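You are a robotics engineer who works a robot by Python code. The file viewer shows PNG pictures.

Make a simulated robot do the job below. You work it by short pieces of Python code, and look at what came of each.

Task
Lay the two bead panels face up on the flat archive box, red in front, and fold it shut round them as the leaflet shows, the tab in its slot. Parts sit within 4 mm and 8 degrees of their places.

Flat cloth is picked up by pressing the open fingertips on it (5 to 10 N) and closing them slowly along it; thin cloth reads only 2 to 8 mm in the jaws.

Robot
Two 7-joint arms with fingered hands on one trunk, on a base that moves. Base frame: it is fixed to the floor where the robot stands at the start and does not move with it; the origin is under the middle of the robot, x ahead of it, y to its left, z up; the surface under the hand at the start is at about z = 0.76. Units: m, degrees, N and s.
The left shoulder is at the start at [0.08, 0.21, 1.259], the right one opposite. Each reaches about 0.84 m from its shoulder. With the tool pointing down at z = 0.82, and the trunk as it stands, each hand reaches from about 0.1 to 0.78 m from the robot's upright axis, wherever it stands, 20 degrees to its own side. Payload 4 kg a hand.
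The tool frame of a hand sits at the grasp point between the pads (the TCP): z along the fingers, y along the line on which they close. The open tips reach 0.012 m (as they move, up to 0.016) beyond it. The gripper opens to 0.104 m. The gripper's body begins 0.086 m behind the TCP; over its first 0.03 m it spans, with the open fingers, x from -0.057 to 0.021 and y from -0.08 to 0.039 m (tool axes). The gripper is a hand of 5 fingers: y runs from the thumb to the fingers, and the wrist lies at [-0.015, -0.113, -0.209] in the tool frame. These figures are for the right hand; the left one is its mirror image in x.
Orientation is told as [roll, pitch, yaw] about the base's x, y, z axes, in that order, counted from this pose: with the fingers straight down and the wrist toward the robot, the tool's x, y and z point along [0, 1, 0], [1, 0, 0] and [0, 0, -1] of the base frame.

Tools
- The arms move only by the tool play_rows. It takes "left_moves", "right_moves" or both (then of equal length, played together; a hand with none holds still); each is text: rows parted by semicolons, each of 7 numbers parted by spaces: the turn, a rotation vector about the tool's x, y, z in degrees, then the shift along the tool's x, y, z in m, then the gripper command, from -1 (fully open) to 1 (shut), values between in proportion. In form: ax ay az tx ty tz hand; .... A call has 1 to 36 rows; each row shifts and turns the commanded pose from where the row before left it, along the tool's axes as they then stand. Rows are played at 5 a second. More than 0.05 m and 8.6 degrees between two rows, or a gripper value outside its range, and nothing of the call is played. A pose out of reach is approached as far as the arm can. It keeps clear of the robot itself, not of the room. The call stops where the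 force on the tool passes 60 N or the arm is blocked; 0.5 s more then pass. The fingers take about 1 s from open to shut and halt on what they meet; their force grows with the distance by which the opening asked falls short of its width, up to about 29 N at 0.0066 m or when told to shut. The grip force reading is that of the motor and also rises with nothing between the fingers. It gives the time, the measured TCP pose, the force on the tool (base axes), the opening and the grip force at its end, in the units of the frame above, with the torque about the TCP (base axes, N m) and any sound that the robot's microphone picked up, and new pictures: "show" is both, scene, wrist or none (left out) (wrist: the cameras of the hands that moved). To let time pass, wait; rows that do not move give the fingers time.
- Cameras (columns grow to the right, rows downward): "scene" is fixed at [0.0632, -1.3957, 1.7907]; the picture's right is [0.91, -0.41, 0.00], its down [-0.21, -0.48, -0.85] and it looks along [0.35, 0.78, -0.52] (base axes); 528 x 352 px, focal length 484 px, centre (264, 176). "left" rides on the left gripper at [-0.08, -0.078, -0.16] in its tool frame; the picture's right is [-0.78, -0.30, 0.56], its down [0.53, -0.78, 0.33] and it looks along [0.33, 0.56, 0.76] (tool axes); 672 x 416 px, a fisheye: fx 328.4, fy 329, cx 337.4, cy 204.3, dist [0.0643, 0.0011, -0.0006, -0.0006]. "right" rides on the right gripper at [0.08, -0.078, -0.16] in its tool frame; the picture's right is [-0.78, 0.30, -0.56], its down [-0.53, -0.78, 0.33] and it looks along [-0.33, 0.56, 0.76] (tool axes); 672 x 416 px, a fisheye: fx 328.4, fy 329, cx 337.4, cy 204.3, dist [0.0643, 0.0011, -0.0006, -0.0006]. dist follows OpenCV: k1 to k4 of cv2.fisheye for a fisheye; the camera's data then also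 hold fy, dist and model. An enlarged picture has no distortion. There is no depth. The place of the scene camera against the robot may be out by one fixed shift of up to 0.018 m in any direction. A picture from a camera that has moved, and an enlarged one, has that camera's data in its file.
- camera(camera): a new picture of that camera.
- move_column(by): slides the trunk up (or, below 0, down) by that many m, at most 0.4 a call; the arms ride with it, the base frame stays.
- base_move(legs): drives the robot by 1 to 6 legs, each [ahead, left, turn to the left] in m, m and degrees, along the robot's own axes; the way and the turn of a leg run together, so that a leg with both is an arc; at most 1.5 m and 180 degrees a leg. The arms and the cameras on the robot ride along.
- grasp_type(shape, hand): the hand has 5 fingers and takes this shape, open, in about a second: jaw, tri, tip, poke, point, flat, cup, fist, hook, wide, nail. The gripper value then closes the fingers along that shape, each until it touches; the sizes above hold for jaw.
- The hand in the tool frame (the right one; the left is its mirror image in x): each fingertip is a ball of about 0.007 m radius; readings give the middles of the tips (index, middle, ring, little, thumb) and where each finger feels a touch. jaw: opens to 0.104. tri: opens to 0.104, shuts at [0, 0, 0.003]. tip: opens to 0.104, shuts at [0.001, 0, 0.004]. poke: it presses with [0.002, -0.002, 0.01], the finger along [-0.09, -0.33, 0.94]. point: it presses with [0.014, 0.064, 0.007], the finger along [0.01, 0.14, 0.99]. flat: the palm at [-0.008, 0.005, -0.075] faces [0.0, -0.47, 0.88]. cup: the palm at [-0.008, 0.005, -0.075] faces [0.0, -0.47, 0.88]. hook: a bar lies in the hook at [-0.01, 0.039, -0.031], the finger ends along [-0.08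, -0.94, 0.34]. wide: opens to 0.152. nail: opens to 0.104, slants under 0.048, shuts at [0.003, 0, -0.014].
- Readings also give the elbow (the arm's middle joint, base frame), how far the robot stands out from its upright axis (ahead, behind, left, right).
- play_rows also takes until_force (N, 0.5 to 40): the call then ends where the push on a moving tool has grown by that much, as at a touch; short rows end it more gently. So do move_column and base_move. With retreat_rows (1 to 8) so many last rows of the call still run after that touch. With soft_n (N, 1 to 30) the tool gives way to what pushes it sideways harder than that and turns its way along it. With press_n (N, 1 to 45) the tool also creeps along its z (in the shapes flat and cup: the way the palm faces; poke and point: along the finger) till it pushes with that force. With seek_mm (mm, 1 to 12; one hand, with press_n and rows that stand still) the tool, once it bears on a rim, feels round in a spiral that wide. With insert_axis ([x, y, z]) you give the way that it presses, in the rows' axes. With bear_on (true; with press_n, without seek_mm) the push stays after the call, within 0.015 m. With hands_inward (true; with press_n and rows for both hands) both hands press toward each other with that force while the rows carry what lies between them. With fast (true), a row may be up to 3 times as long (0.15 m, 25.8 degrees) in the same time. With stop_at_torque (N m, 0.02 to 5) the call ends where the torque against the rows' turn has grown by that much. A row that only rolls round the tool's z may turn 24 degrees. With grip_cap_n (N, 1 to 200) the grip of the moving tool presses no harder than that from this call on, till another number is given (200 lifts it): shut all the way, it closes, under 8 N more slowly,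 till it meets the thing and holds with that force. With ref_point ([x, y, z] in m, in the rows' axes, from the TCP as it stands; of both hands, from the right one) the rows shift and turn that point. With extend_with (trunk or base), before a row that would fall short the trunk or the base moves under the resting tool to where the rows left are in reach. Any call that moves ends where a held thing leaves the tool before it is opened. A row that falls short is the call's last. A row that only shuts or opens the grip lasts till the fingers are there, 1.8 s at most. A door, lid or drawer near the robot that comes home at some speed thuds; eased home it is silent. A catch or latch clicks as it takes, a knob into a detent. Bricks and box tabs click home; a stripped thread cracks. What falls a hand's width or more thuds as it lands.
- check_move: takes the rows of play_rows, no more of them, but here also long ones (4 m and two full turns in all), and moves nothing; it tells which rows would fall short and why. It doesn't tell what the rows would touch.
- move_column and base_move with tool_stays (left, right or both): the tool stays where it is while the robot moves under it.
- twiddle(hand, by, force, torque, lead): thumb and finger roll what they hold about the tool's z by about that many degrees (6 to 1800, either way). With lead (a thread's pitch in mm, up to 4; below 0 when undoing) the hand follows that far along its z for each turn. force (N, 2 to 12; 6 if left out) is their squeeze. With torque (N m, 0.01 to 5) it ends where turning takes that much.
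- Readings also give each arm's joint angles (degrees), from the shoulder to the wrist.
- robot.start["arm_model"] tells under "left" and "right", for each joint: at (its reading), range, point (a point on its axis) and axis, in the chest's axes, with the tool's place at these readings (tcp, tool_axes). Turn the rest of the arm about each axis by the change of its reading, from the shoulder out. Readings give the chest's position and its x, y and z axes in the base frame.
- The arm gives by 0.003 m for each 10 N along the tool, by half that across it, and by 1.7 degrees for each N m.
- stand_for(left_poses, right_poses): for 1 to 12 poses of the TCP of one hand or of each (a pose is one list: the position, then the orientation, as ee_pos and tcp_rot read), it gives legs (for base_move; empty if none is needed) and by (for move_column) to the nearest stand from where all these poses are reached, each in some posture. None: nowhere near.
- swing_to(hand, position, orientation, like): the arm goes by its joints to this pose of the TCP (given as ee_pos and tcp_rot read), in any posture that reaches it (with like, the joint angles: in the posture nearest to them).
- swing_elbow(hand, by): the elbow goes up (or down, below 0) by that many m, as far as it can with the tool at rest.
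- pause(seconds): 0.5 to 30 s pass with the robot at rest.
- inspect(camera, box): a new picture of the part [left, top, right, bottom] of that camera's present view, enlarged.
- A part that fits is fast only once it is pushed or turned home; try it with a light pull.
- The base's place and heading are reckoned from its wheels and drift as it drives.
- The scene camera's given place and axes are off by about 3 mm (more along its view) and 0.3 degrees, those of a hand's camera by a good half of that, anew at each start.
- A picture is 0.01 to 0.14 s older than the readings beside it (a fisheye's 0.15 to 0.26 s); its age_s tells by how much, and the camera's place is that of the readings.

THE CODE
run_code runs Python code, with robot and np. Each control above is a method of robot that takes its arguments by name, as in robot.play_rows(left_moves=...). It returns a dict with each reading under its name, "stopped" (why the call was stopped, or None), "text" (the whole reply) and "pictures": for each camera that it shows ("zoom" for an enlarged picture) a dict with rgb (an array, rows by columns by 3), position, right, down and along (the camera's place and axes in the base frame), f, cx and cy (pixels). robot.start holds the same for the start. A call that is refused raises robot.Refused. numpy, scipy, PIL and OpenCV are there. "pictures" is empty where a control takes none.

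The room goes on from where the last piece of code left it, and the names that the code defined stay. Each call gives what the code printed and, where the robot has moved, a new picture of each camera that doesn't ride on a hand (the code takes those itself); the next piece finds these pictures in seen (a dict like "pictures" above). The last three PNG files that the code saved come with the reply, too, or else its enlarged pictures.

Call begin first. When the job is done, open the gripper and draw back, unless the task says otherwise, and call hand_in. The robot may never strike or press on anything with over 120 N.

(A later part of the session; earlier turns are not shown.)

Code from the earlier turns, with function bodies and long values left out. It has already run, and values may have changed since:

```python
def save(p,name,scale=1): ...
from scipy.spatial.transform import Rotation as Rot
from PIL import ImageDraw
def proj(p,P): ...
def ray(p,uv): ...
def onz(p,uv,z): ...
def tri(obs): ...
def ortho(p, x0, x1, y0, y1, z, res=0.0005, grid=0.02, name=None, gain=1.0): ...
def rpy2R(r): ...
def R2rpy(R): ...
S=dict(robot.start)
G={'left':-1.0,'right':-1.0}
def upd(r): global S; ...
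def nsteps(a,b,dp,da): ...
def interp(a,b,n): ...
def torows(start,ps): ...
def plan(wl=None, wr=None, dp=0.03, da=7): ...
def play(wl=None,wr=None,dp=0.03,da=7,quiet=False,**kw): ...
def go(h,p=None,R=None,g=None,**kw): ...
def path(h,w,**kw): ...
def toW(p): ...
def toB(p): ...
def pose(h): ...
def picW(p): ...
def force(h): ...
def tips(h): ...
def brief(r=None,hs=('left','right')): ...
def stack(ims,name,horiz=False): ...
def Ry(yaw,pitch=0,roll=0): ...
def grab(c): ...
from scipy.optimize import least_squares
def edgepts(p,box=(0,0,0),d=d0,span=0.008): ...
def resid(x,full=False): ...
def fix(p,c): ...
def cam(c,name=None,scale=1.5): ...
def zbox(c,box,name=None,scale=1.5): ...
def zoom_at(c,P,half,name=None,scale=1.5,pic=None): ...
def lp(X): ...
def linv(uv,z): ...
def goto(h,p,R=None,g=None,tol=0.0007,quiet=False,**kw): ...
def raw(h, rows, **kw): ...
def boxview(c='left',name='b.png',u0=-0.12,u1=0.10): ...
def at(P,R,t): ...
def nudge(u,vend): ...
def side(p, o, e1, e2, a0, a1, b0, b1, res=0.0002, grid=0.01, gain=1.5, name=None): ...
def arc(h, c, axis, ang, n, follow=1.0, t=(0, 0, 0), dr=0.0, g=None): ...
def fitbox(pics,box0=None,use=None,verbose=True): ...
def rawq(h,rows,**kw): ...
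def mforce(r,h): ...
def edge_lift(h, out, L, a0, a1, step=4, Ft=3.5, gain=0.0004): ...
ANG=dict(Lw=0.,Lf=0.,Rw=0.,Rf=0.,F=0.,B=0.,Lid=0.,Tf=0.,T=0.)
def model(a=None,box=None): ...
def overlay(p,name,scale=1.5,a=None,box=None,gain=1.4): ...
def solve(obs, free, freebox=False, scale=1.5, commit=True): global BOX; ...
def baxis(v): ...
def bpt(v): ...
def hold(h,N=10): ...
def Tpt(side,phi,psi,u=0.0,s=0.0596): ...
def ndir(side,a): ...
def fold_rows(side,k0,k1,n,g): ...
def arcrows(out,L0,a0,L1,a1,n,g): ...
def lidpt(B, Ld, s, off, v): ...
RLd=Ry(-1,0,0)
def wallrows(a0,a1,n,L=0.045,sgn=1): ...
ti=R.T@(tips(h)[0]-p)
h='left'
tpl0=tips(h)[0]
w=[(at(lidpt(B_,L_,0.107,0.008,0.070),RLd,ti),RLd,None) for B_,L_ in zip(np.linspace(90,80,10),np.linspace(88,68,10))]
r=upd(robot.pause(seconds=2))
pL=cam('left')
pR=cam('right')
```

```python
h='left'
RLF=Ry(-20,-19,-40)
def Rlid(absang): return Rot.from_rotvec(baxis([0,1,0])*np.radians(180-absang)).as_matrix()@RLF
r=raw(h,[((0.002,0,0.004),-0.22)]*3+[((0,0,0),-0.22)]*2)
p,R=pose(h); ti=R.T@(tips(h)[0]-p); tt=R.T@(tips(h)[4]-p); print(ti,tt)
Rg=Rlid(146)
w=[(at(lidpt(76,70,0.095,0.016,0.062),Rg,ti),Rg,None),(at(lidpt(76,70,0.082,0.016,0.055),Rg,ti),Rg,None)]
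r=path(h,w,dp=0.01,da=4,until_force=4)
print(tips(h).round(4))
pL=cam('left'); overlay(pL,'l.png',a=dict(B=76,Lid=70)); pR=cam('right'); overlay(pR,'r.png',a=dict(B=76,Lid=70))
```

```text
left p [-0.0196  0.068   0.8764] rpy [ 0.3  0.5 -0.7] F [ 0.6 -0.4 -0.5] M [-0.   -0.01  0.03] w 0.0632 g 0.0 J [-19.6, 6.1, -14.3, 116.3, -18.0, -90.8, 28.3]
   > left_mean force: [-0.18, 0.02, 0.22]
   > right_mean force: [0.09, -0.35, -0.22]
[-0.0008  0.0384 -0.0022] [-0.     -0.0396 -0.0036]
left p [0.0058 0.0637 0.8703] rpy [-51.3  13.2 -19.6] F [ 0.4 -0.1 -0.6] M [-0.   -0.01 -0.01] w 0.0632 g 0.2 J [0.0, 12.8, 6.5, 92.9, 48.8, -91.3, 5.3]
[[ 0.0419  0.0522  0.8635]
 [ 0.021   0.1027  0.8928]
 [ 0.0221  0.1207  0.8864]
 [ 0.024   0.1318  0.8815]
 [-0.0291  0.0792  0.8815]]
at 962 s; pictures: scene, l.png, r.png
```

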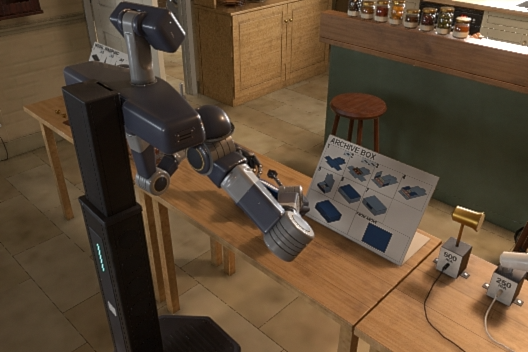

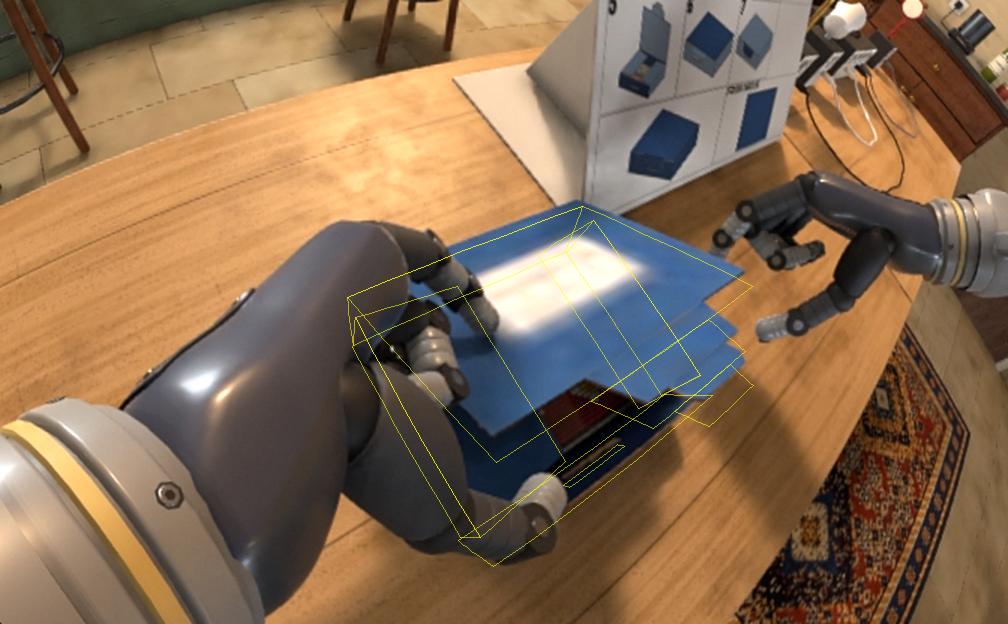

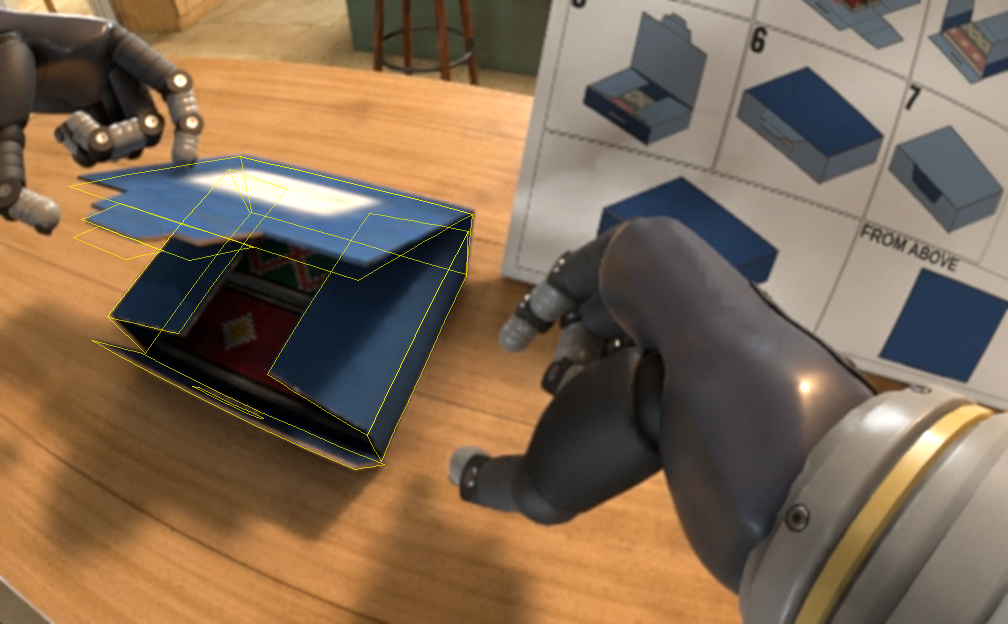

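```python
h='left'
r=raw(h,[((0,0,0),-0.35)]*3)
p,R=pose(h); ti=R.T@(tips(h)[0]-p); tt=R.T@(tips(h)[4]-p); print(ti,tt)
seq=list(zip(np.linspace(74,90,8),np.linspace(68,72,8)))+list(zip(np.linspace(90,90,8),np.linspace(74,86,8)))
w=[(at(lidpt(B_,L_,0.084,0.008,0.054),Rlid(B_+L_),ti),Rlid(B_+L_),None) for B_,L_ in seq]
r=path(h,w,dp=0.004,da=3,until_force=4)
print(tips(h).round(4))
pL=cam('left'); overlay(pL,'l.png',a=dict(B=90,Lid=86)); pR=cam('right'); overlay(pR,'r.png',a=dict(B=90,Lid=86))
```

```text
left p [0.0056 0.064  0.8704] rpy [-51.3  13.2 -19.5] F [ 0.3 -0.1  0.8] M [ 0.01 -0.03  0.04] w 0.0709 g 0.2 J [0.0, 12.8, 6.5, 93.0, 48.7, -91.3, 5.3]
   > left_mean force: [0.02, 0.11, 0.02]
   > right_mean force: [0.01, 0.12, -0.11]
[-0.0004  0.0419  0.0026] [ 0.0004 -0.0428  0.0015]
left p [-0.0293  0.0665  0.8149] rpy [-41.3 -15.3 -19.4] F [ 0.7 -0.   0.1] M [ 0.05 -0.01  0.03] w 0.0709 g 0.1 J [0.7, -10.4, 6.5, 98.0, 64.6, -63.5, -35.2]
   > left_touch: [[0.0048, 0.0451, 0.0096], -, -, -, -]
[[ 0.0086  0.0511  0.8243]
 [-0.0277  0.1055  0.842 ]
 [-0.0237  0.1236  0.8369]
 [-0.0196  0.1347  0.8336]
 [-0.0681  0.0795  0.8023]]
at 968 s; pictures: scene, l.png, r.png
```

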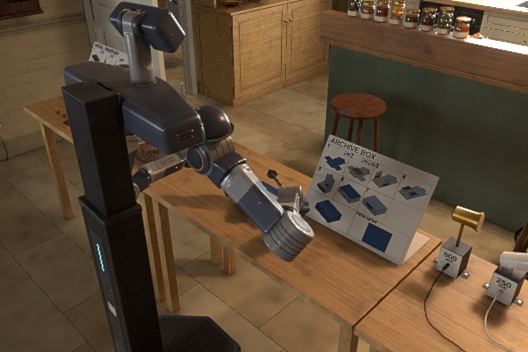

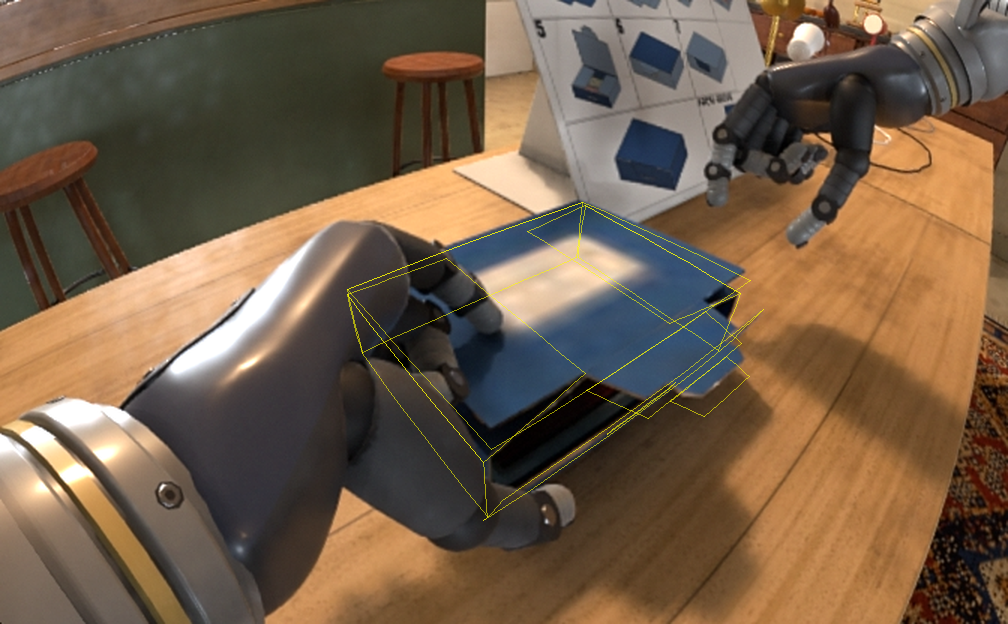

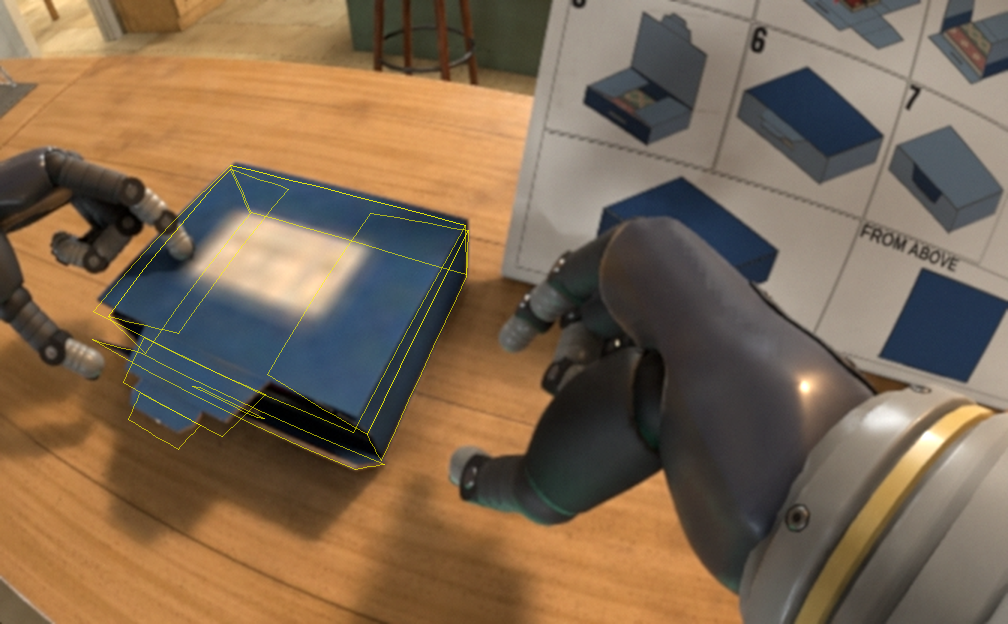

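```python
h='left'
p,R=pose(h); q=tips(h)[0]
w=[(at(q+np.array([-0.004,0,-0.005]),RLF,ti),RLF,None)]
r=path(h,w,dp=0.001,da=1,until_force=4)
for i in range(8):
    r=rawq(h,[((-0.0007,0,-0.001),G[h])]+[((0,0,0),G[h])]*2); f=mforce(r,h); print(f,tips(h)[[0,4]].round(4).tolist(),r.get('left_touch'))
    if f[2]>3: break
pL=cam('left'); overlay(pL,'l.png',a=dict(B=90,Lid=90)); pR=cam('right'); overlay(pR,'r.png',a=dict(B=90,Lid=90))
```

```text
left p [-0.0328  0.0668  0.8071] rpy [-40.3 -19.4 -19.8] F [ 0.4 -0.3  0.7] M [ 0.03 -0.04  0.  ] w 0.0709 g 0.0 J [1.1, -12.4, 6.4, 96.5, 69.4, -60.9, -43.2]
   > left_touch: [[0.006, 0.0447, 0.0098], -, -, -, -]
[-0.1168  0.1867  0.39  ] [[0.0043, 0.0514, 0.816], [-0.0706, 0.0797, 0.7882]] [[0.005, 0.0444, 0.0097], None, None, None, None]
[-0.2816 -0.1799  1.3   ] [[0.0038, 0.0515, 0.8171], [-0.0711, 0.0798, 0.7893]] [[0.0063, 0.0452, 0.01], None, None, None, None]
[ 0.0506 -0.038   0.4   ] [[0.0027, 0.0525, 0.8159], [-0.0721, 0.0808, 0.7881]] [[0.0043, 0.0453, 0.0095], None, None, None, None]
[-0.24    0.3228  2.21  ] [[0.0047, 0.0518, 0.8157], [-0.0721, 0.0807, 0.7876]] [[0.0047, 0.0456, 0.009], None, None, None, None]
[0.3105 0.5499 3.51  ] [[0.0037, 0.0506, 0.8152], [-0.073, 0.0794, 0.7869]] [[0.0058, 0.0456, 0.0097], None, None, None, None]
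at 975 s; pictures: scene, l.png, r.png
```

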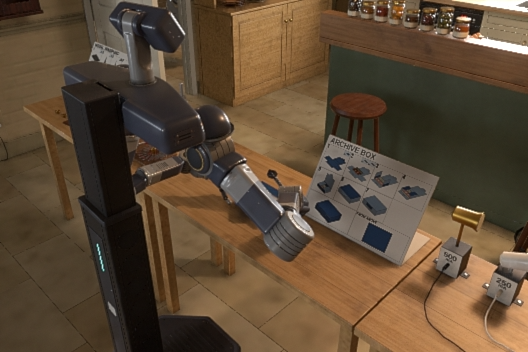

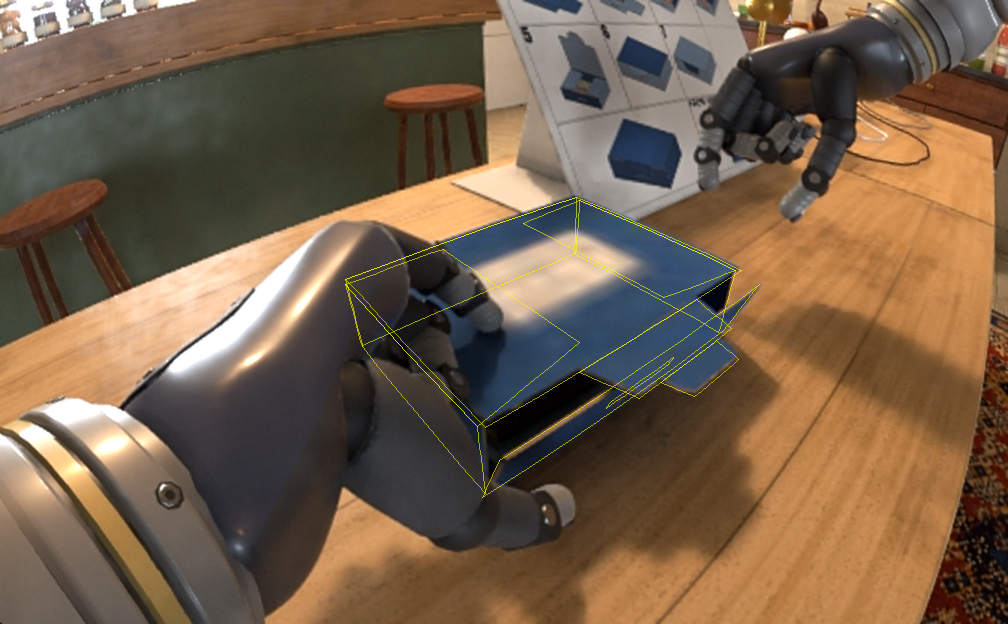

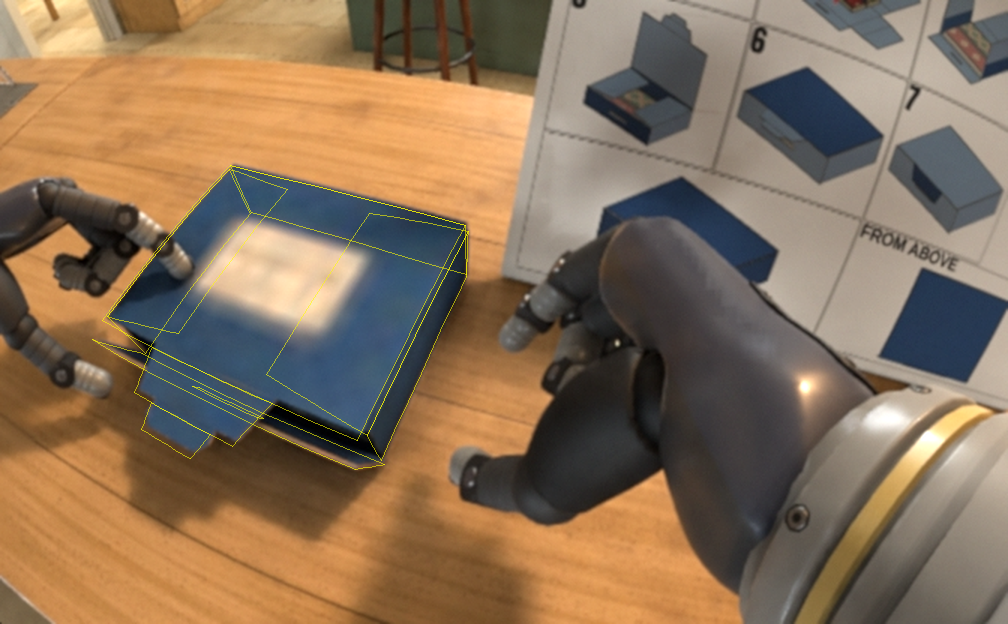

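```python
h='left'; R=pose(h)[1]
r=raw(h,[((0,0,0),G[h])]*8,press_n=12,bear_on=True,insert_axis=[float(k) for k in R.T@[0,0,-1]])
print(tips(h)[[0,4]].round(4))
h='right'
r=raw(h,[((0,0,0.005),-0.08)]*3)
p,R=pose(h); tR=R.T@(tips(h)[4]-p); iR=R.T@(tips(h)[0]-p); print(tR,iR)
RRT=Ry(15,-35,30)
w=[(at(bpt([-0.125,-0.11,0.845]),RRT,tR),RRT,None),(at(bpt([-0.125,0,0.83]),RRT,tR),RRT,None)]
r=path(h,w,dp=0.015,da=5)
print(tips(h).round(4))
ANG.update(B=87,Lid=93,F=70)
pL=cam('left'); overlay(pL,'l.png'); pR=cam('right'); overlay(pR,'r.png')
```

```text
left p [-0.0356  0.0673  0.8011] rpy [-40.3 -20.7 -19.7] F [-0.5 -0.3 12.8] M [-0.24 -0.52  0.02] w 0.0704 g 0.1 J [1.4, -13.1, 6.4, 95.0, 72.1, -60.1, -47.0]
   > left_mean force: [-0.83, 0.7, 9.63]
   > left_still pressing with: 12
   > left_touch: [[0.0056, 0.0466, 0.0089], -, -, -, -]
   > right_mean force: [0.29, 0.05, 0.2]
[[ 0.0026  0.0519  0.815 ]
 [-0.073   0.08    0.7847]]
right p [-0.0127 -0.1459  0.8483] rpy [32.2  0.8  1. ] F [-0.8 -0.4 -1. ] M [ 0.03 -0.01 -0.01] w 0.0533 g 0.1 J [83.1, 65.6, -121.5, 111.7, 47.5, -26.6, 55.7]
   > left_still pressing with: 12
   > left_touch: [[0.0052, 0.0458, 0.0097], -, -, -, -]
[ 0.0001 -0.0352  0.0034] [0.0004 0.034  0.0024]
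right p [-0.0706 -0.1072  0.8693] rpy [ 29.7 -34.7  15.5] F [-1.2  0.6 -0.2] M [0.   0.01 0.04] w 0.0533 g 0.1 J [107.1, 59.1, -146.6, 112.9, 25.9, 14.4, 30.3]
   > left_still pressing with: 12
   > left_touch: [[0.0057, 0.0454, 0.0086], -, -, -, -]
   > right hand out of reach, approached as far as the arm can: row 9 (row 9: joint 1, 3 at its end (1 is at the shoulder); short by 0.015 m and 0.0 degrees)
[[-0.043  -0.098   0.8871]
 [-0.0851 -0.1438  0.8965]
 [-0.0824 -0.1618  0.894 ]
 [-0.0803 -0.1737  0.8948]
 [-0.0981 -0.1134  0.8469]]
at 980 s; pictures: scene, l.png, r.png
```

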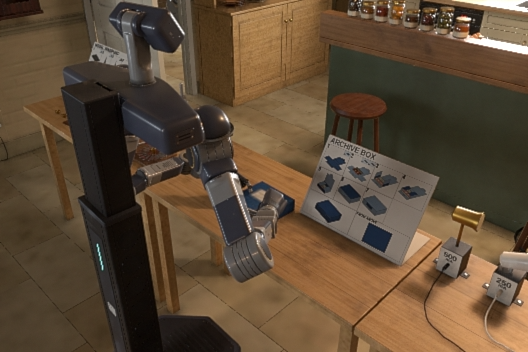

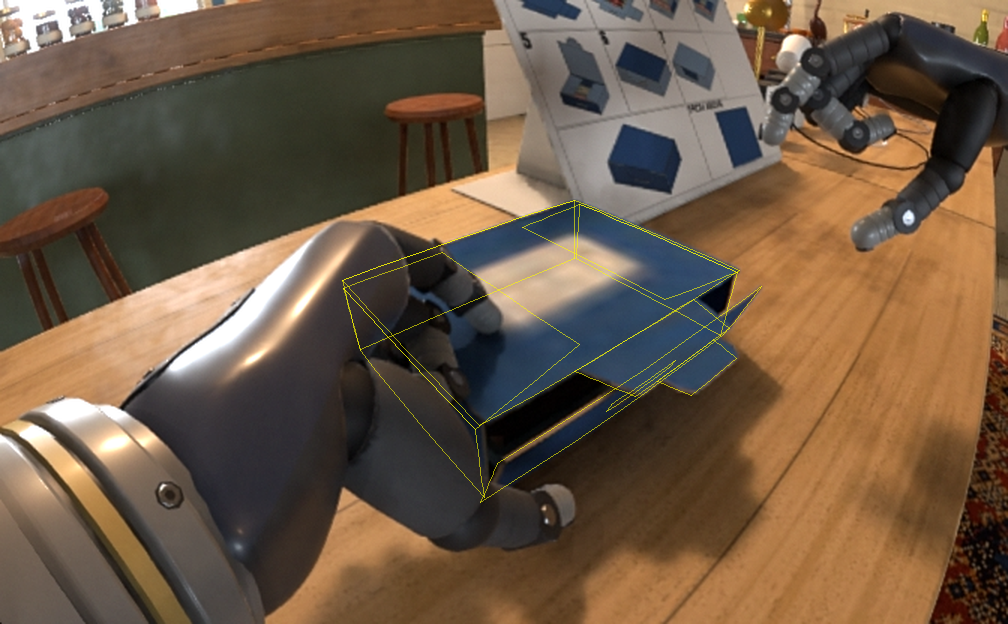

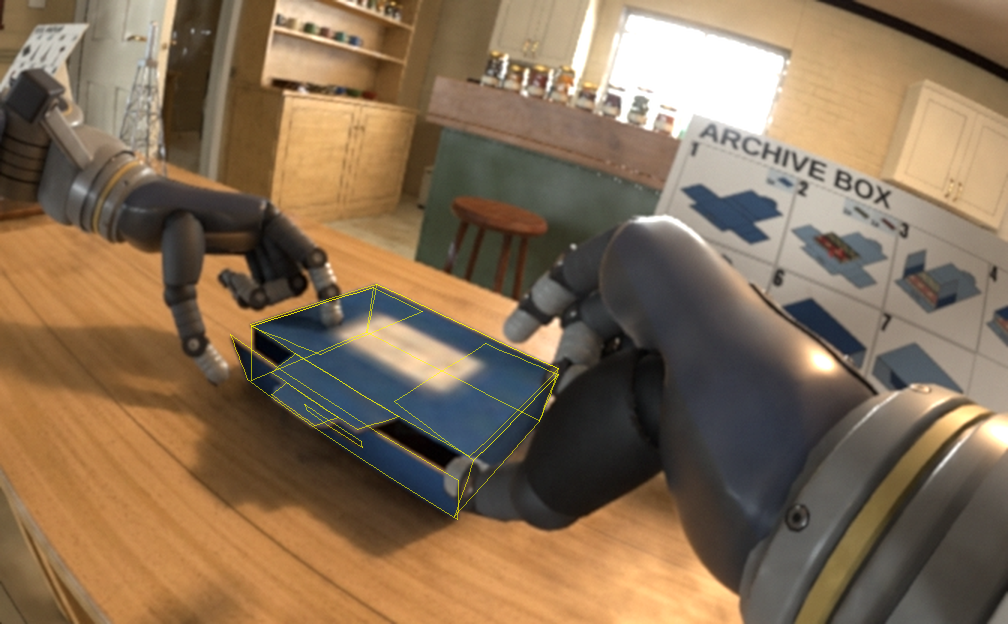

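```python
print(toW(np.array(S['right_elbow'])) if callable(toW) else None, toW(np.array(S['left_elbow'])))
am=robot.start['arm_model']
for h in ('left','right'):
    print(h,[ (j['range']) for j in (am[h]['joints'] if 'joints' in am[h] else [am[h][k] for k in am[h] if isinstance(am[h][k],dict) and 'range' in am[h][k]])] if isinstance(am[h],dict) else am[h])
```

```text
[-0.4351 -0.445   1.0693] [-0.4323  0.2202  0.9216]
left []
right []
at 980 s; pictures: none, as the robot has not moved
```

```python
print(am['right'])
r=upd(robot.swing_elbow(hand='right',by=-0.10)); brief(r); print(toW(np.array(S['right_elbow'])))
def chk(h,w):
    rows,g=plan(**{'wl' if h=='left' else 'wr':w},dp=0.2,da=30)
    r=robot.check_move(**{h+'_moves':'; '.join(rows[h])}); print(r['text'][:900])
chk('right',[(at(bpt([-0.125,0,0.83]),RRT,tR),RRT,None),(at(bpt([-0.107,0,0.80]),RRT,tR),RRT,None),(at(bpt([-0.08,0,0.786]),RRT,tR),RRT,None)])
```

```text
{'at': [3.11, 21.96, -5.84, 119.54, 0.36, -104.37, 3.24], 'range': [[-107.0, 107.0], [-66.0, 124.0], [-147.0, 147.0], [2.0, 147.0], [-164.0, 164.0], [-115.0, 115.0], [-172.0, 172.0]], 'point': [[0.0771, -0.2102, 0.0702], [0.0772, -0.2102, 0.0002], [0.111, -0.212, -0.0832], [0.1714, -0.2172, -0.2852], [0.2153, -0.2121, -0.1977], [0.3418, -0.201, -0.0381], [0.3841, -0.201, -0.0938]], 'axis': [[0.0022, 0.0001, -1.0], [-0.0543, -0.9985, -0.0002], [0.3755, -0.0202, -0.9266], [0.0401, -0.9985, 0.038], [0.6204, 0.0547, 0.7824], [0.0451, -0.9984, 0.0341], [0.6045, 0.0001, -0.7966]], 'slides': [False, False, False, False, False, False, False], 'tcp': [0.456, -0.1859, -0.2469], 'tool_axes': [[0.0, 1.0, 0.0001], [1.0, 0.0, 0.0033], [0.0033, 0.0001, -1.0]]}
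left p [-0.0344  0.0657  0.8022] rpy [-40.4 -20.9 -19.7] F [ 1.1 -0.9 12.9] M [-0.24 -0.57  0.03] w 0.0707 g 0.2 J [1.3, -13.0, 6.4, 95.1, 72.0, -60.1, -46.7]
right p [-0.0709 -0.1072  0.8694] rpy [ 29.7 -34.7  15.5] F [-0.3  0.4  0.3] M [ 0.01 -0.    0.01] w 0.0533 g 0.1 J [107.1, 59.1, -146.6, 112.9, 25.9, 14.3, 30.4]
   > left_still pressing with: 12
   > left_touch: [[0.0047, 0.0452, 0.0099], -, -, -, -]
   > right hand out of reach, approached as far as the arm can: row 1
[-0.4351 -0.445   1.0693]
right hand would fall short: row 1, 2 (row 1: joint 1, 3 at its end (1 is at the shoulder); short by 0.099 m and 0.0 degrees; another posture of the arm reaches the last pose; with extend_with the robot looks for a place from which the rows are in reach)
right fingertips at the last pose, as now bent (base frame): [[0.652, -0.05, 0.826], [0.626, -0.107, 0.835], [0.634, -0.123, 0.833], [0.64, -0.134, 0.833], [0.605, -0.082, 0.785]]
at 981 s; pictures: scene
```

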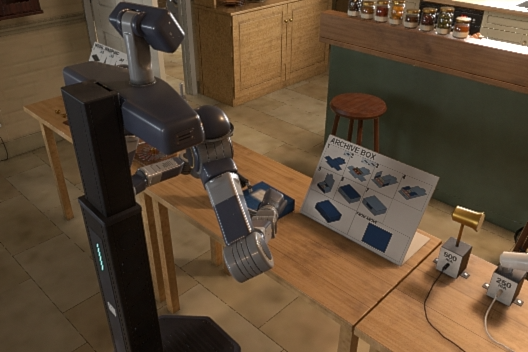

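```python
h='right'
r=go(h,[-0.03,-0.16,0.90],Ry(10,0,10),dp=0.02,da=5); print(toW(np.array(S['right_elbow'])))
r=upd(robot.swing_elbow(hand='right',by=-0.12)); brief(r,['right']); print(toW(np.array(S['right_elbow'])))
```

```text
right p [-0.0329 -0.1608  0.8996] rpy [10.  -0.1  9.9] F [ 0.4 -0.3  0.3] M [ 0.01  0.01 -0.02] w 0.0533 g 0.1 J [80.4, 62.9, -107.6, 125.5, 39.9, -58.6, 46.7]
   > left_still pressing with: 12
   > left_touch: [[0.0048, 0.0446, 0.0096], -, -, -, -]
[-0.3236 -0.4656  1.0796]
right p [-0.0318 -0.1597  0.8987] rpy [10.  -0.2  9.9] F [ 0.5 -0.3 -0.3] M [-0.03 -0.01  0.01] w 0.0533 g 0.0 J [89.5, 32.4, -97.6, 125.4, 33.7, -77.3, 19.9]
   > left_still pressing with: 12
   > left_touch: [[0.0055, 0.0452, 0.0089], -, -, -, -]
[-0.3653 -0.358   0.958 ]
at 984 s; pictures: scene
```

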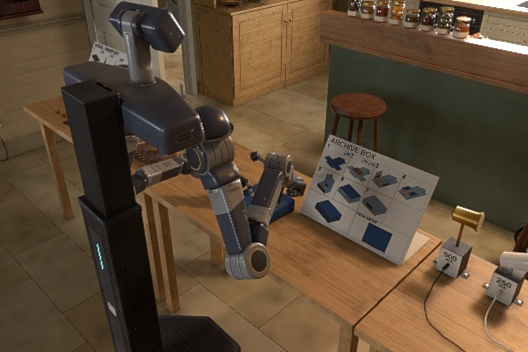

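```python
print({k:S[k] for k in S if 'chest' in k})
def FK(h,q,full=False):
    m=am[h]; T=np.eye(4); pts=[]
    for a0,a,pt,ax in zip(m['at'],q,m['point'],m['axis']):
        ax=np.array(ax)/np.linalg.norm(ax); Rj=Rot.from_rotvec(ax*np.radians(a-a0)).as_matrix(); Tj=np.eye(4); Tj[:3,:3]=Rj; Tj[:3,3]=np.array(pt)-Rj@pt
        pts.append(T[:3,:3]@pt+T[:3,3]); T=T@Tj
    p=T[:3,:3]@m['tcp']+T[:3,3]; R=T[:3,:3]@np.array(m['tool_axes']).T
    return (p,R,pts) if full else (p,R)
def chest(h='right'):
    p,R=FK(h,S[h+'_joint angles']); P,Q=pose(h); Rc=Q@R.T; return P-Rc@p,Rc
print(chest('right'),chest('left'))
```

```text
{'chest position': [0.249, -0.1833, 1.2092], 'chest axes': [[0.9493, 0.3144, -0.0004], [-0.3144, 0.9493, 0.0003], [0.0005, -0.0002, 1.0]]}
(array([-0.4234,  0.015 ,  1.2087]), array([[ 1.    ,  0.0038,  0.0011],
       [-0.0038,  1.    ,  0.002 ],
       [-0.0011, -0.002 ,  1.    ]])) (array([-0.422 ,  0.0133,  1.2105]), array([[ 1.    ,  0.0016,  0.0043],
       [-0.0017,  1.    ,  0.0007],
       [-0.0043, -0.0007,  1.    ]]))
at 984 s; pictures: none, as the robot has not moved
```

```python
CP,CR=chest('right')
def FKW(h,q):
    p,R,pts=FK(h,q,True); return CP+CR@p,CR@R,[CP+CR@x for x in pts]
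def IK(h,p,R,q0,wq=1e-4):
    lo,hi=np.array(am[h]['range']).T
    def res(q):
        P,Q,_=FKW(h,q); return np.r_[(P-p)*100,Rot.from_matrix(Q.T@R).as_rotvec()*10,(q-q0)*wq]
    s=least_squares(res,np.clip(q0,lo+1,hi-1),bounds=(lo,hi)); return s.x,np.linalg.norm(s.fun[:6])
h='right'
q0=np.array(S['right_joint angles'])
for Rt in (Ry(15,-35,30),Ry(25,-30,20),Ry(20,-30,35)):
    for like in ([0,-12,-6,96,-70,-60,45],[30,0,-30,100,-40,-50,40],[60,20,-70,110,0,-30,30]):
        q,e=IK(h,at(bpt([-0.095,0,0.787]),Rt,tR),Rt,np.array(like,float),1e-3); print(R2rpy(Rt).round(),q.round(),round(e,3),'elbow',FKW(h,q)[2][3].round(3),'wrist',FKW(h,q)[2][5].round(3))
p,R=pose(h)
q1,e=IK(h,p,R,np.array([5,-5,-10,120,0,-90,10.]),1e-3); print(q1.round(),e,FKW(h,q1)[2][3].round(3))
for t in np.linspace(0,1,7): P,Q,pts=FKW(h,q0+(q1-q0)*t); print(P.round(3),R2rpy(Q).round(),pts[3].round(3))
```

```text
[ 30. -35.  15.] [-54. -28.  21. 100. -52.   8.  85.] 0.002 elbow [-0.446 -0.319  0.954] wrist [-0.199 -0.161  0.887]
[ 30. -35.  15.] [ 40. -31. -27. 100.  74. -50. -78.] 0.003 elbow [-0.482 -0.094  0.961] wrist [-0.199 -0.161  0.887]
[ 30. -35.  15.] [ 46. -33. -29. 100.  72. -53. -79.] 0.002 elbow [-0.476 -0.076  0.966] wrist [-0.199 -0.161  0.887]
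[ 20. -30.  25.] [-85. -34.  37. 104. -23.  -9.  64.] 0.002 elbow [-0.374 -0.377  0.971] wrist [-0.183 -0.151  0.916]
[ 20. -30.  25.] [ 13. -24. -18. 104.  61. -38. -59.] 0.003 elbow [-0.482 -0.17   0.942] wrist [-0.183 -0.151  0.916]
[ 20. -30.  25.] [ 33. -27. -29. 104.  59. -47. -66.] 0.002 elbow [-0.48  -0.119  0.951] wrist [-0.183 -0.151  0.916]
[ 35. -30.  20.] [ 18. -20. -15.  97.  75. -50. -62.] 0.003 elbow [-0.463 -0.164  0.934] wrist [-0.165 -0.181  0.891]
[ 35. -30.  20.] [ 37. -23. -26.  97.  70. -57. -65.] 0.002 elbow [-0.457 -0.123  0.939] wrist [-0.165 -0.181  0.891]
[ 35. -30.  20.] [ 49. -25. -33.  97.  66. -62. -67.] 0.002 elbow [-0.448 -0.093  0.945] wrist [-0.165 -0.181  0.891]
[ 12.   1.  -3. 125.  19. -92.  -9.] 0.0003200691291249031 [-0.363 -0.193  0.909]
[-0.032 -0.16   0.899] [10. -0. 10.] [-0.366 -0.359  0.958]
[ 0.002 -0.148  0.937] [ 9. -7. 12.] [-0.335 -0.331  0.941]
[ 0.02  -0.14   0.962] [  9. -11.  12.] [-0.317 -0.297  0.928]
[ 0.024 -0.136  0.97 ] [ 10. -13.  11.] [-0.313 -0.262  0.918]
[ 0.017 -0.137  0.959] [ 11. -11.  10.] [-0.321 -0.231  0.912]
[-0.002 -0.144  0.933] [11. -7. 10.] [-0.339 -0.207  0.909]
[-0.032 -0.16   0.899] [10. -0. 10.] [-0.363 -0.193  0.909]
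at 984 s; pictures: none, as the robot has not moved
```

```python
h='right'
r=upd(robot.swing_to(hand='right',position=[float(k) for k in S['right_ee_pos']],orientation=[float(k) for k in S['right_tcp_rot']],like=[float(k) for k in q1])); brief(r)
RRT=Ry(20,-32,32)
w=[(at(bpt([-0.125,-0.11,0.845]),RRT,tR),RRT,None),(at(bpt([-0.125,-0.003,0.83]),RRT,tR),RRT,None)]
chk(h,w+[(at(bpt([-0.08,0,0.786]),RRT,tR),RRT,None)])
```

```text
left p [-0.0349  0.066   0.8021] rpy [-40.5 -20.5 -19.9] F [ 0.3 -2.1 10.9] M [-0.2  -0.49 -0.05] w 0.0704 g 0.1 J [1.3, -13.0, 6.5, 95.5, 71.6, -60.5, -46.1]
right p [-0.032  -0.1591  0.8986] rpy [10.  -0.4  9.7] F [-0.5 -0.5  0. ] M [ 0.01  0.02 -0.01] w 0.0533 g 0.0 J [26.2, 0.4, -17.4, 125.6, 19.2, -91.8, -8.7]
   > left_still pressing with: 12
   > left_touch: [[0.0055, 0.0447, 0.0092], -, -, -, -]
every row is in reach
right fingertips at the last pose, as now bent (base frame): [[0.651, -0.045, 0.823], [0.632, -0.104, 0.835], [0.642, -0.119, 0.832], [0.649, -0.13, 0.831], [0.605, -0.082, 0.786]]
at 988 s; pictures: scene
```

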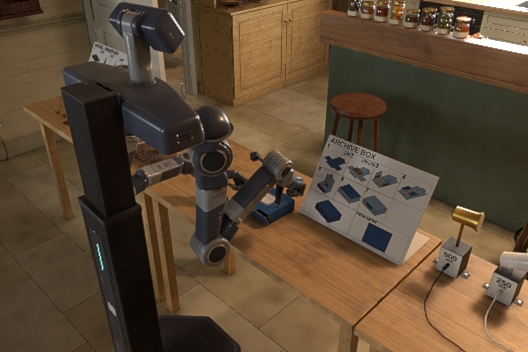

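```python
h='right'
r=path(h,w,dp=0.015,da=5)
r=goto(h,at(bpt([-0.118,-0.003,0.822]),RRT,tR),RRT)
print(tips(h).round(4),toW(np.array(S['right_elbow'])))
pL=cam('left'); overlay(pL,'l0.png'); 
zl=zoom_at('left',bpt([-0.09,0,0.80]),0.055,pic=pL); overlay(zl,'l.png',gain=1.8)
pR=cam('right'); overlay(pR,'r.png')
```

```text
right p [-0.073   0.0027  0.8507] rpy [ 32.  -31.6  20. ] F [ 1.3 -0.3  0.2] M [-0.04 -0.04 -0.03] w 0.0533 g 0.1 J [23.9, -30.0, -17.1, 110.6, 68.7, -53.3, -61.2]
   > left_still pressing with: 12
   > left_touch: [[0.0052, 0.0453, 0.0086], -, -, -, -]
right p [-0.0674  0.0002  0.8426] rpy [ 32.1 -32.1  19.6] F [ 0.4 -0.3 -0.6] M [ 0.   -0.02  0.  ] w 0.0533 g 0.2 J [24.2, -28.9, -17.2, 108.2, 70.5, -52.5, -63.0]
   > left_still pressing with: 12
   > left_touch: [[0.005, 0.0439, 0.0091], -, -, -, -]
[[-0.0399  0.0117  0.8591]
 [-0.0769 -0.038   0.8698]
 [-0.0727 -0.0556  0.8667]
 [-0.0695 -0.0673  0.8671]
 [-0.0954 -0.0082  0.8215]] [-0.4963 -0.1341  0.9535]
at 994 s; pictures: scene, l0.png, l.png, r.png
```

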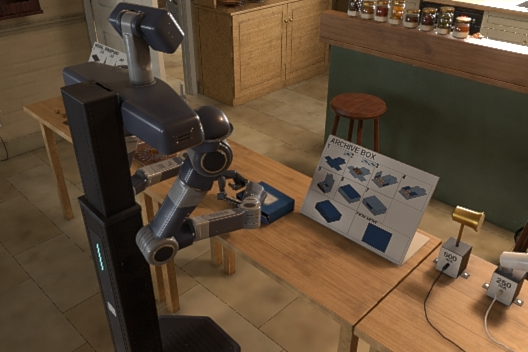

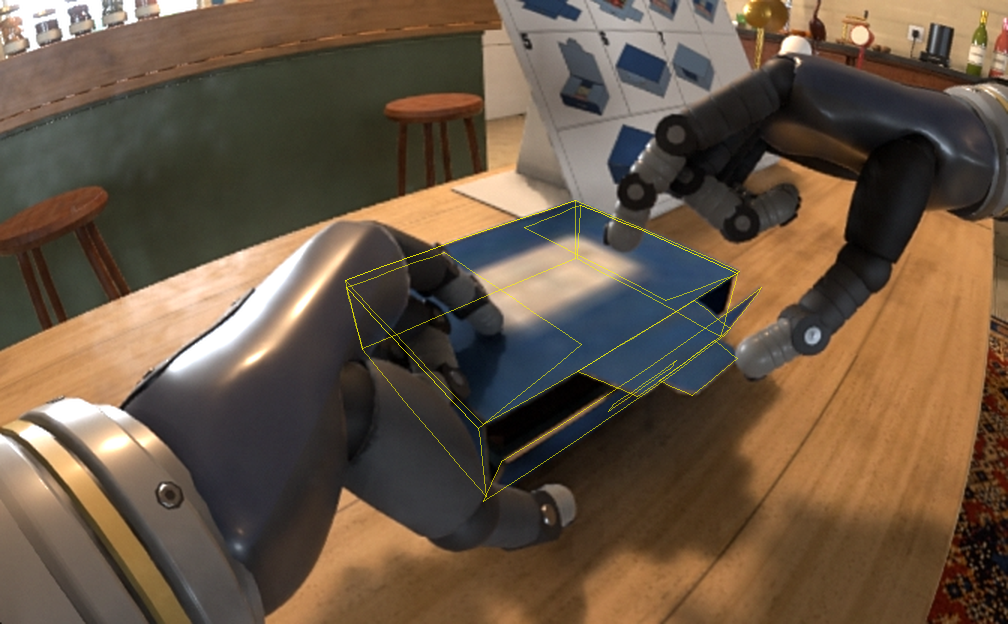

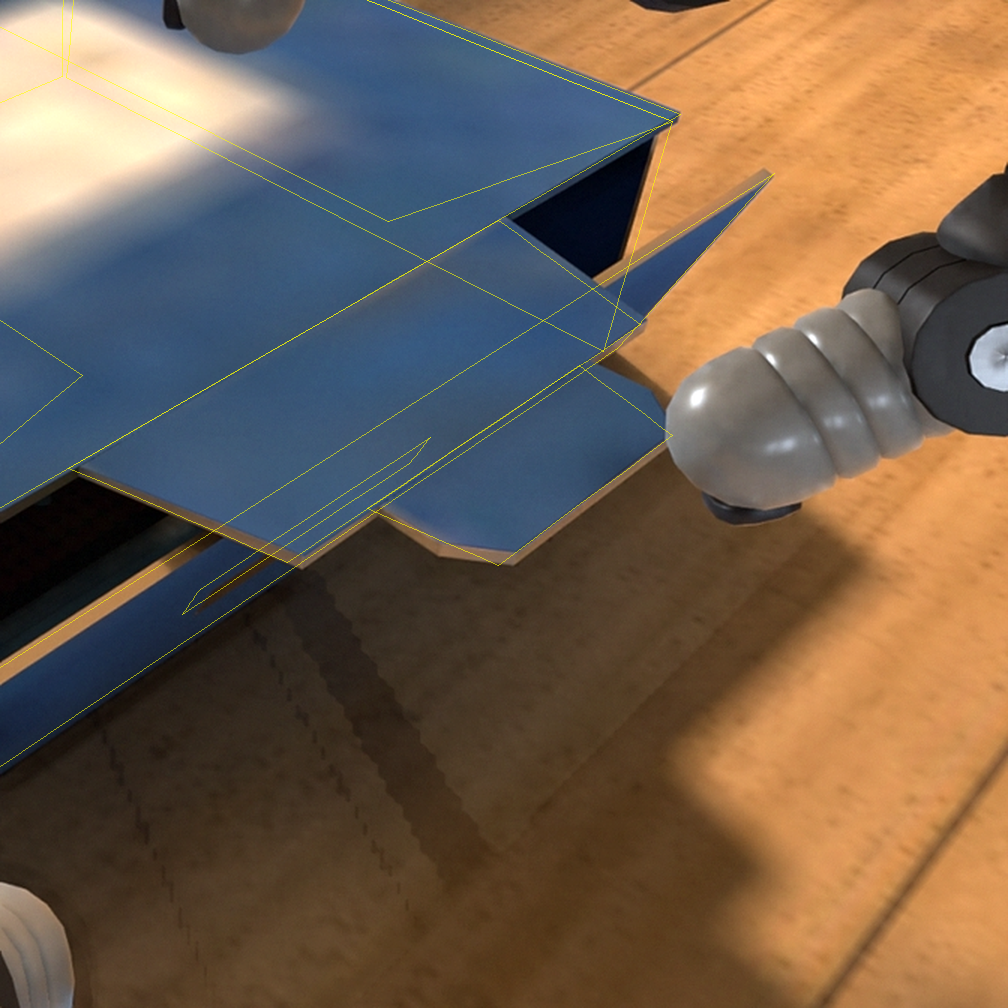

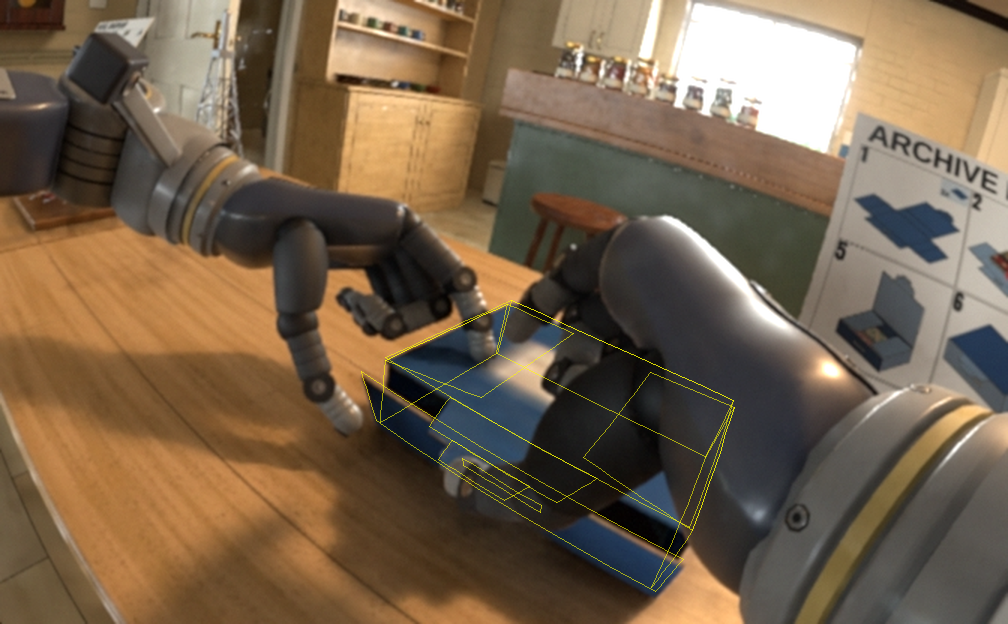

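```python
h='right'; p,R=pose(h)
def on_tool_x(pic,uv,x):
    d=ray(pic,np.array(uv)/1.5); o=pic['position']; n=R[:,0]; t=((p+n*x-o)@n)/(d@n); return o+t*d
J=on_tool_x(zl,(1003,357),0.0105)-R[:,0]*0.0105
Bc=on_tool_x(zl,(745,425),0.0)
print('joint',J.round(4),'ball seen',Bc.round(4),'ball read',tips(h)[4].round(4)); d=Bc-J; print(d.round(4),np.linalg.norm(d),np.degrees(np.arctan2(-d[2],np.hypot(d[0],d[1]))), (R.T@d).round(4))
print('reading projected',proj(zl,tips(h)[4])*1.5)
solve([(zl,{'Tf0l':(76,470),'Tf1l':(303,565),'T0l':(378,513),'T1l':(512,560),'Tf0r':(505,218),'Tf1r':(645,322),'Lid1r':(677,117),'F1r':(770,173)})],['B','Lid','F','Tf','T'],commit=False)
```

```text
joint [-0.1039 -0.0227  0.8337] ball seen [-0.0929 -0.0075  0.8235] ball read [-0.0954 -0.0082  0.8215]
[ 0.011   0.0152 -0.0102] 0.02135223449729411 28.683775556901505 [-0.      0.0076  0.0199]
reading projected [766.1079 448.6694]
{'B': 88.1, 'Lid': 91.8, 'F': 70.6, 'Tf': -0.4, 'T': -3.6} box [ 0.025  -0.0029] -0.01 res mm [0.2 0.9 0.5 0.4 0.4 0.5 1.3 0.4]
at 994 s; pictures: none, as the robot has not moved
```

```python
ANG.update(B=88.1,Lid=91.8,F=70.6,Tf=0,T=0)
h='right'
RRT=Ry(10,-42,20)
chk(h,[(at(bpt([-0.118,0.003,0.826]),RRT,tR),RRT,None),(at(bpt([-0.105,0.003,0.80]),RRT,tR),RRT,None),(at(bpt([-0.085,0.003,0.785]),RRT,tR),RRT,None)])
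```

```text
every row is in reach
right fingertips at the last pose, as now bent (base frame): [[0.646, -0.053, 0.832], [0.608, -0.103, 0.839], [0.613, -0.121, 0.838], [0.617, -0.133, 0.84], [0.6, -0.078, 0.785]]
at 994 s; pictures: scene
```

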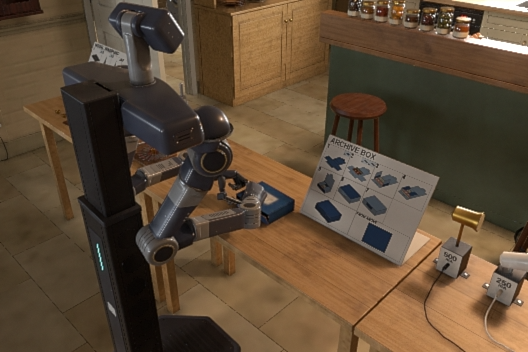

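```python
h='right'
r=go(h,at(bpt([-0.118,0.003,0.826]),RRT,tR),RRT,dp=0.01,da=3,quiet=True)
r=goto(h,at(bpt([-0.104,0.003,0.823]),RRT,tR),RRT,dp=0.005)
print(tips(h)[4].round(4),toW(np.array(S['right_elbow'])))
def look(name='l.png',a=None,half=0.045,c=(-0.085,0,0.795),gain=1.8,ball=True):
    z=zoom_at('left',bpt(c),half); I=overlay(z,None,gain=gain,a=a); D=ImageDraw.Draw(I)
    if ball:
        q=tips('right')[4]; uv=proj(z,q)*1.5; rr=0.007/((q-z['position'])@z['along'])*z['f']*1.5
        D.ellipse([uv[0]-rr,uv[1]-rr,uv[0]+rr,uv[1]+rr],outline=(255,0,0))
    I.save(name); return z
zl=look(); pR=cam('right'); overlay(pR,'r.png'); pL=cam('left'); overlay(pL,'l0.png')
```

```text
right p [-0.0545  0.0019  0.8485] rpy [ 20.4 -41.8  10. ] F [-0.8 -0.3  0.6] M [ 0.01 -0.   -0.03] w 0.0533 g 0.1 J [20.5, -39.2, -24.3, 108.4, 92.4, -23.7, -98.4]
   > left_still pressing with: 12
   > left_touch: [[0.0045, 0.0445, 0.0084], -, -, -, -]
[-0.0793 -0.0015  0.8226] [-0.5423 -0.1326  0.9853]
at 998 s; pictures: scene, l.png, r.png, l0.png
```

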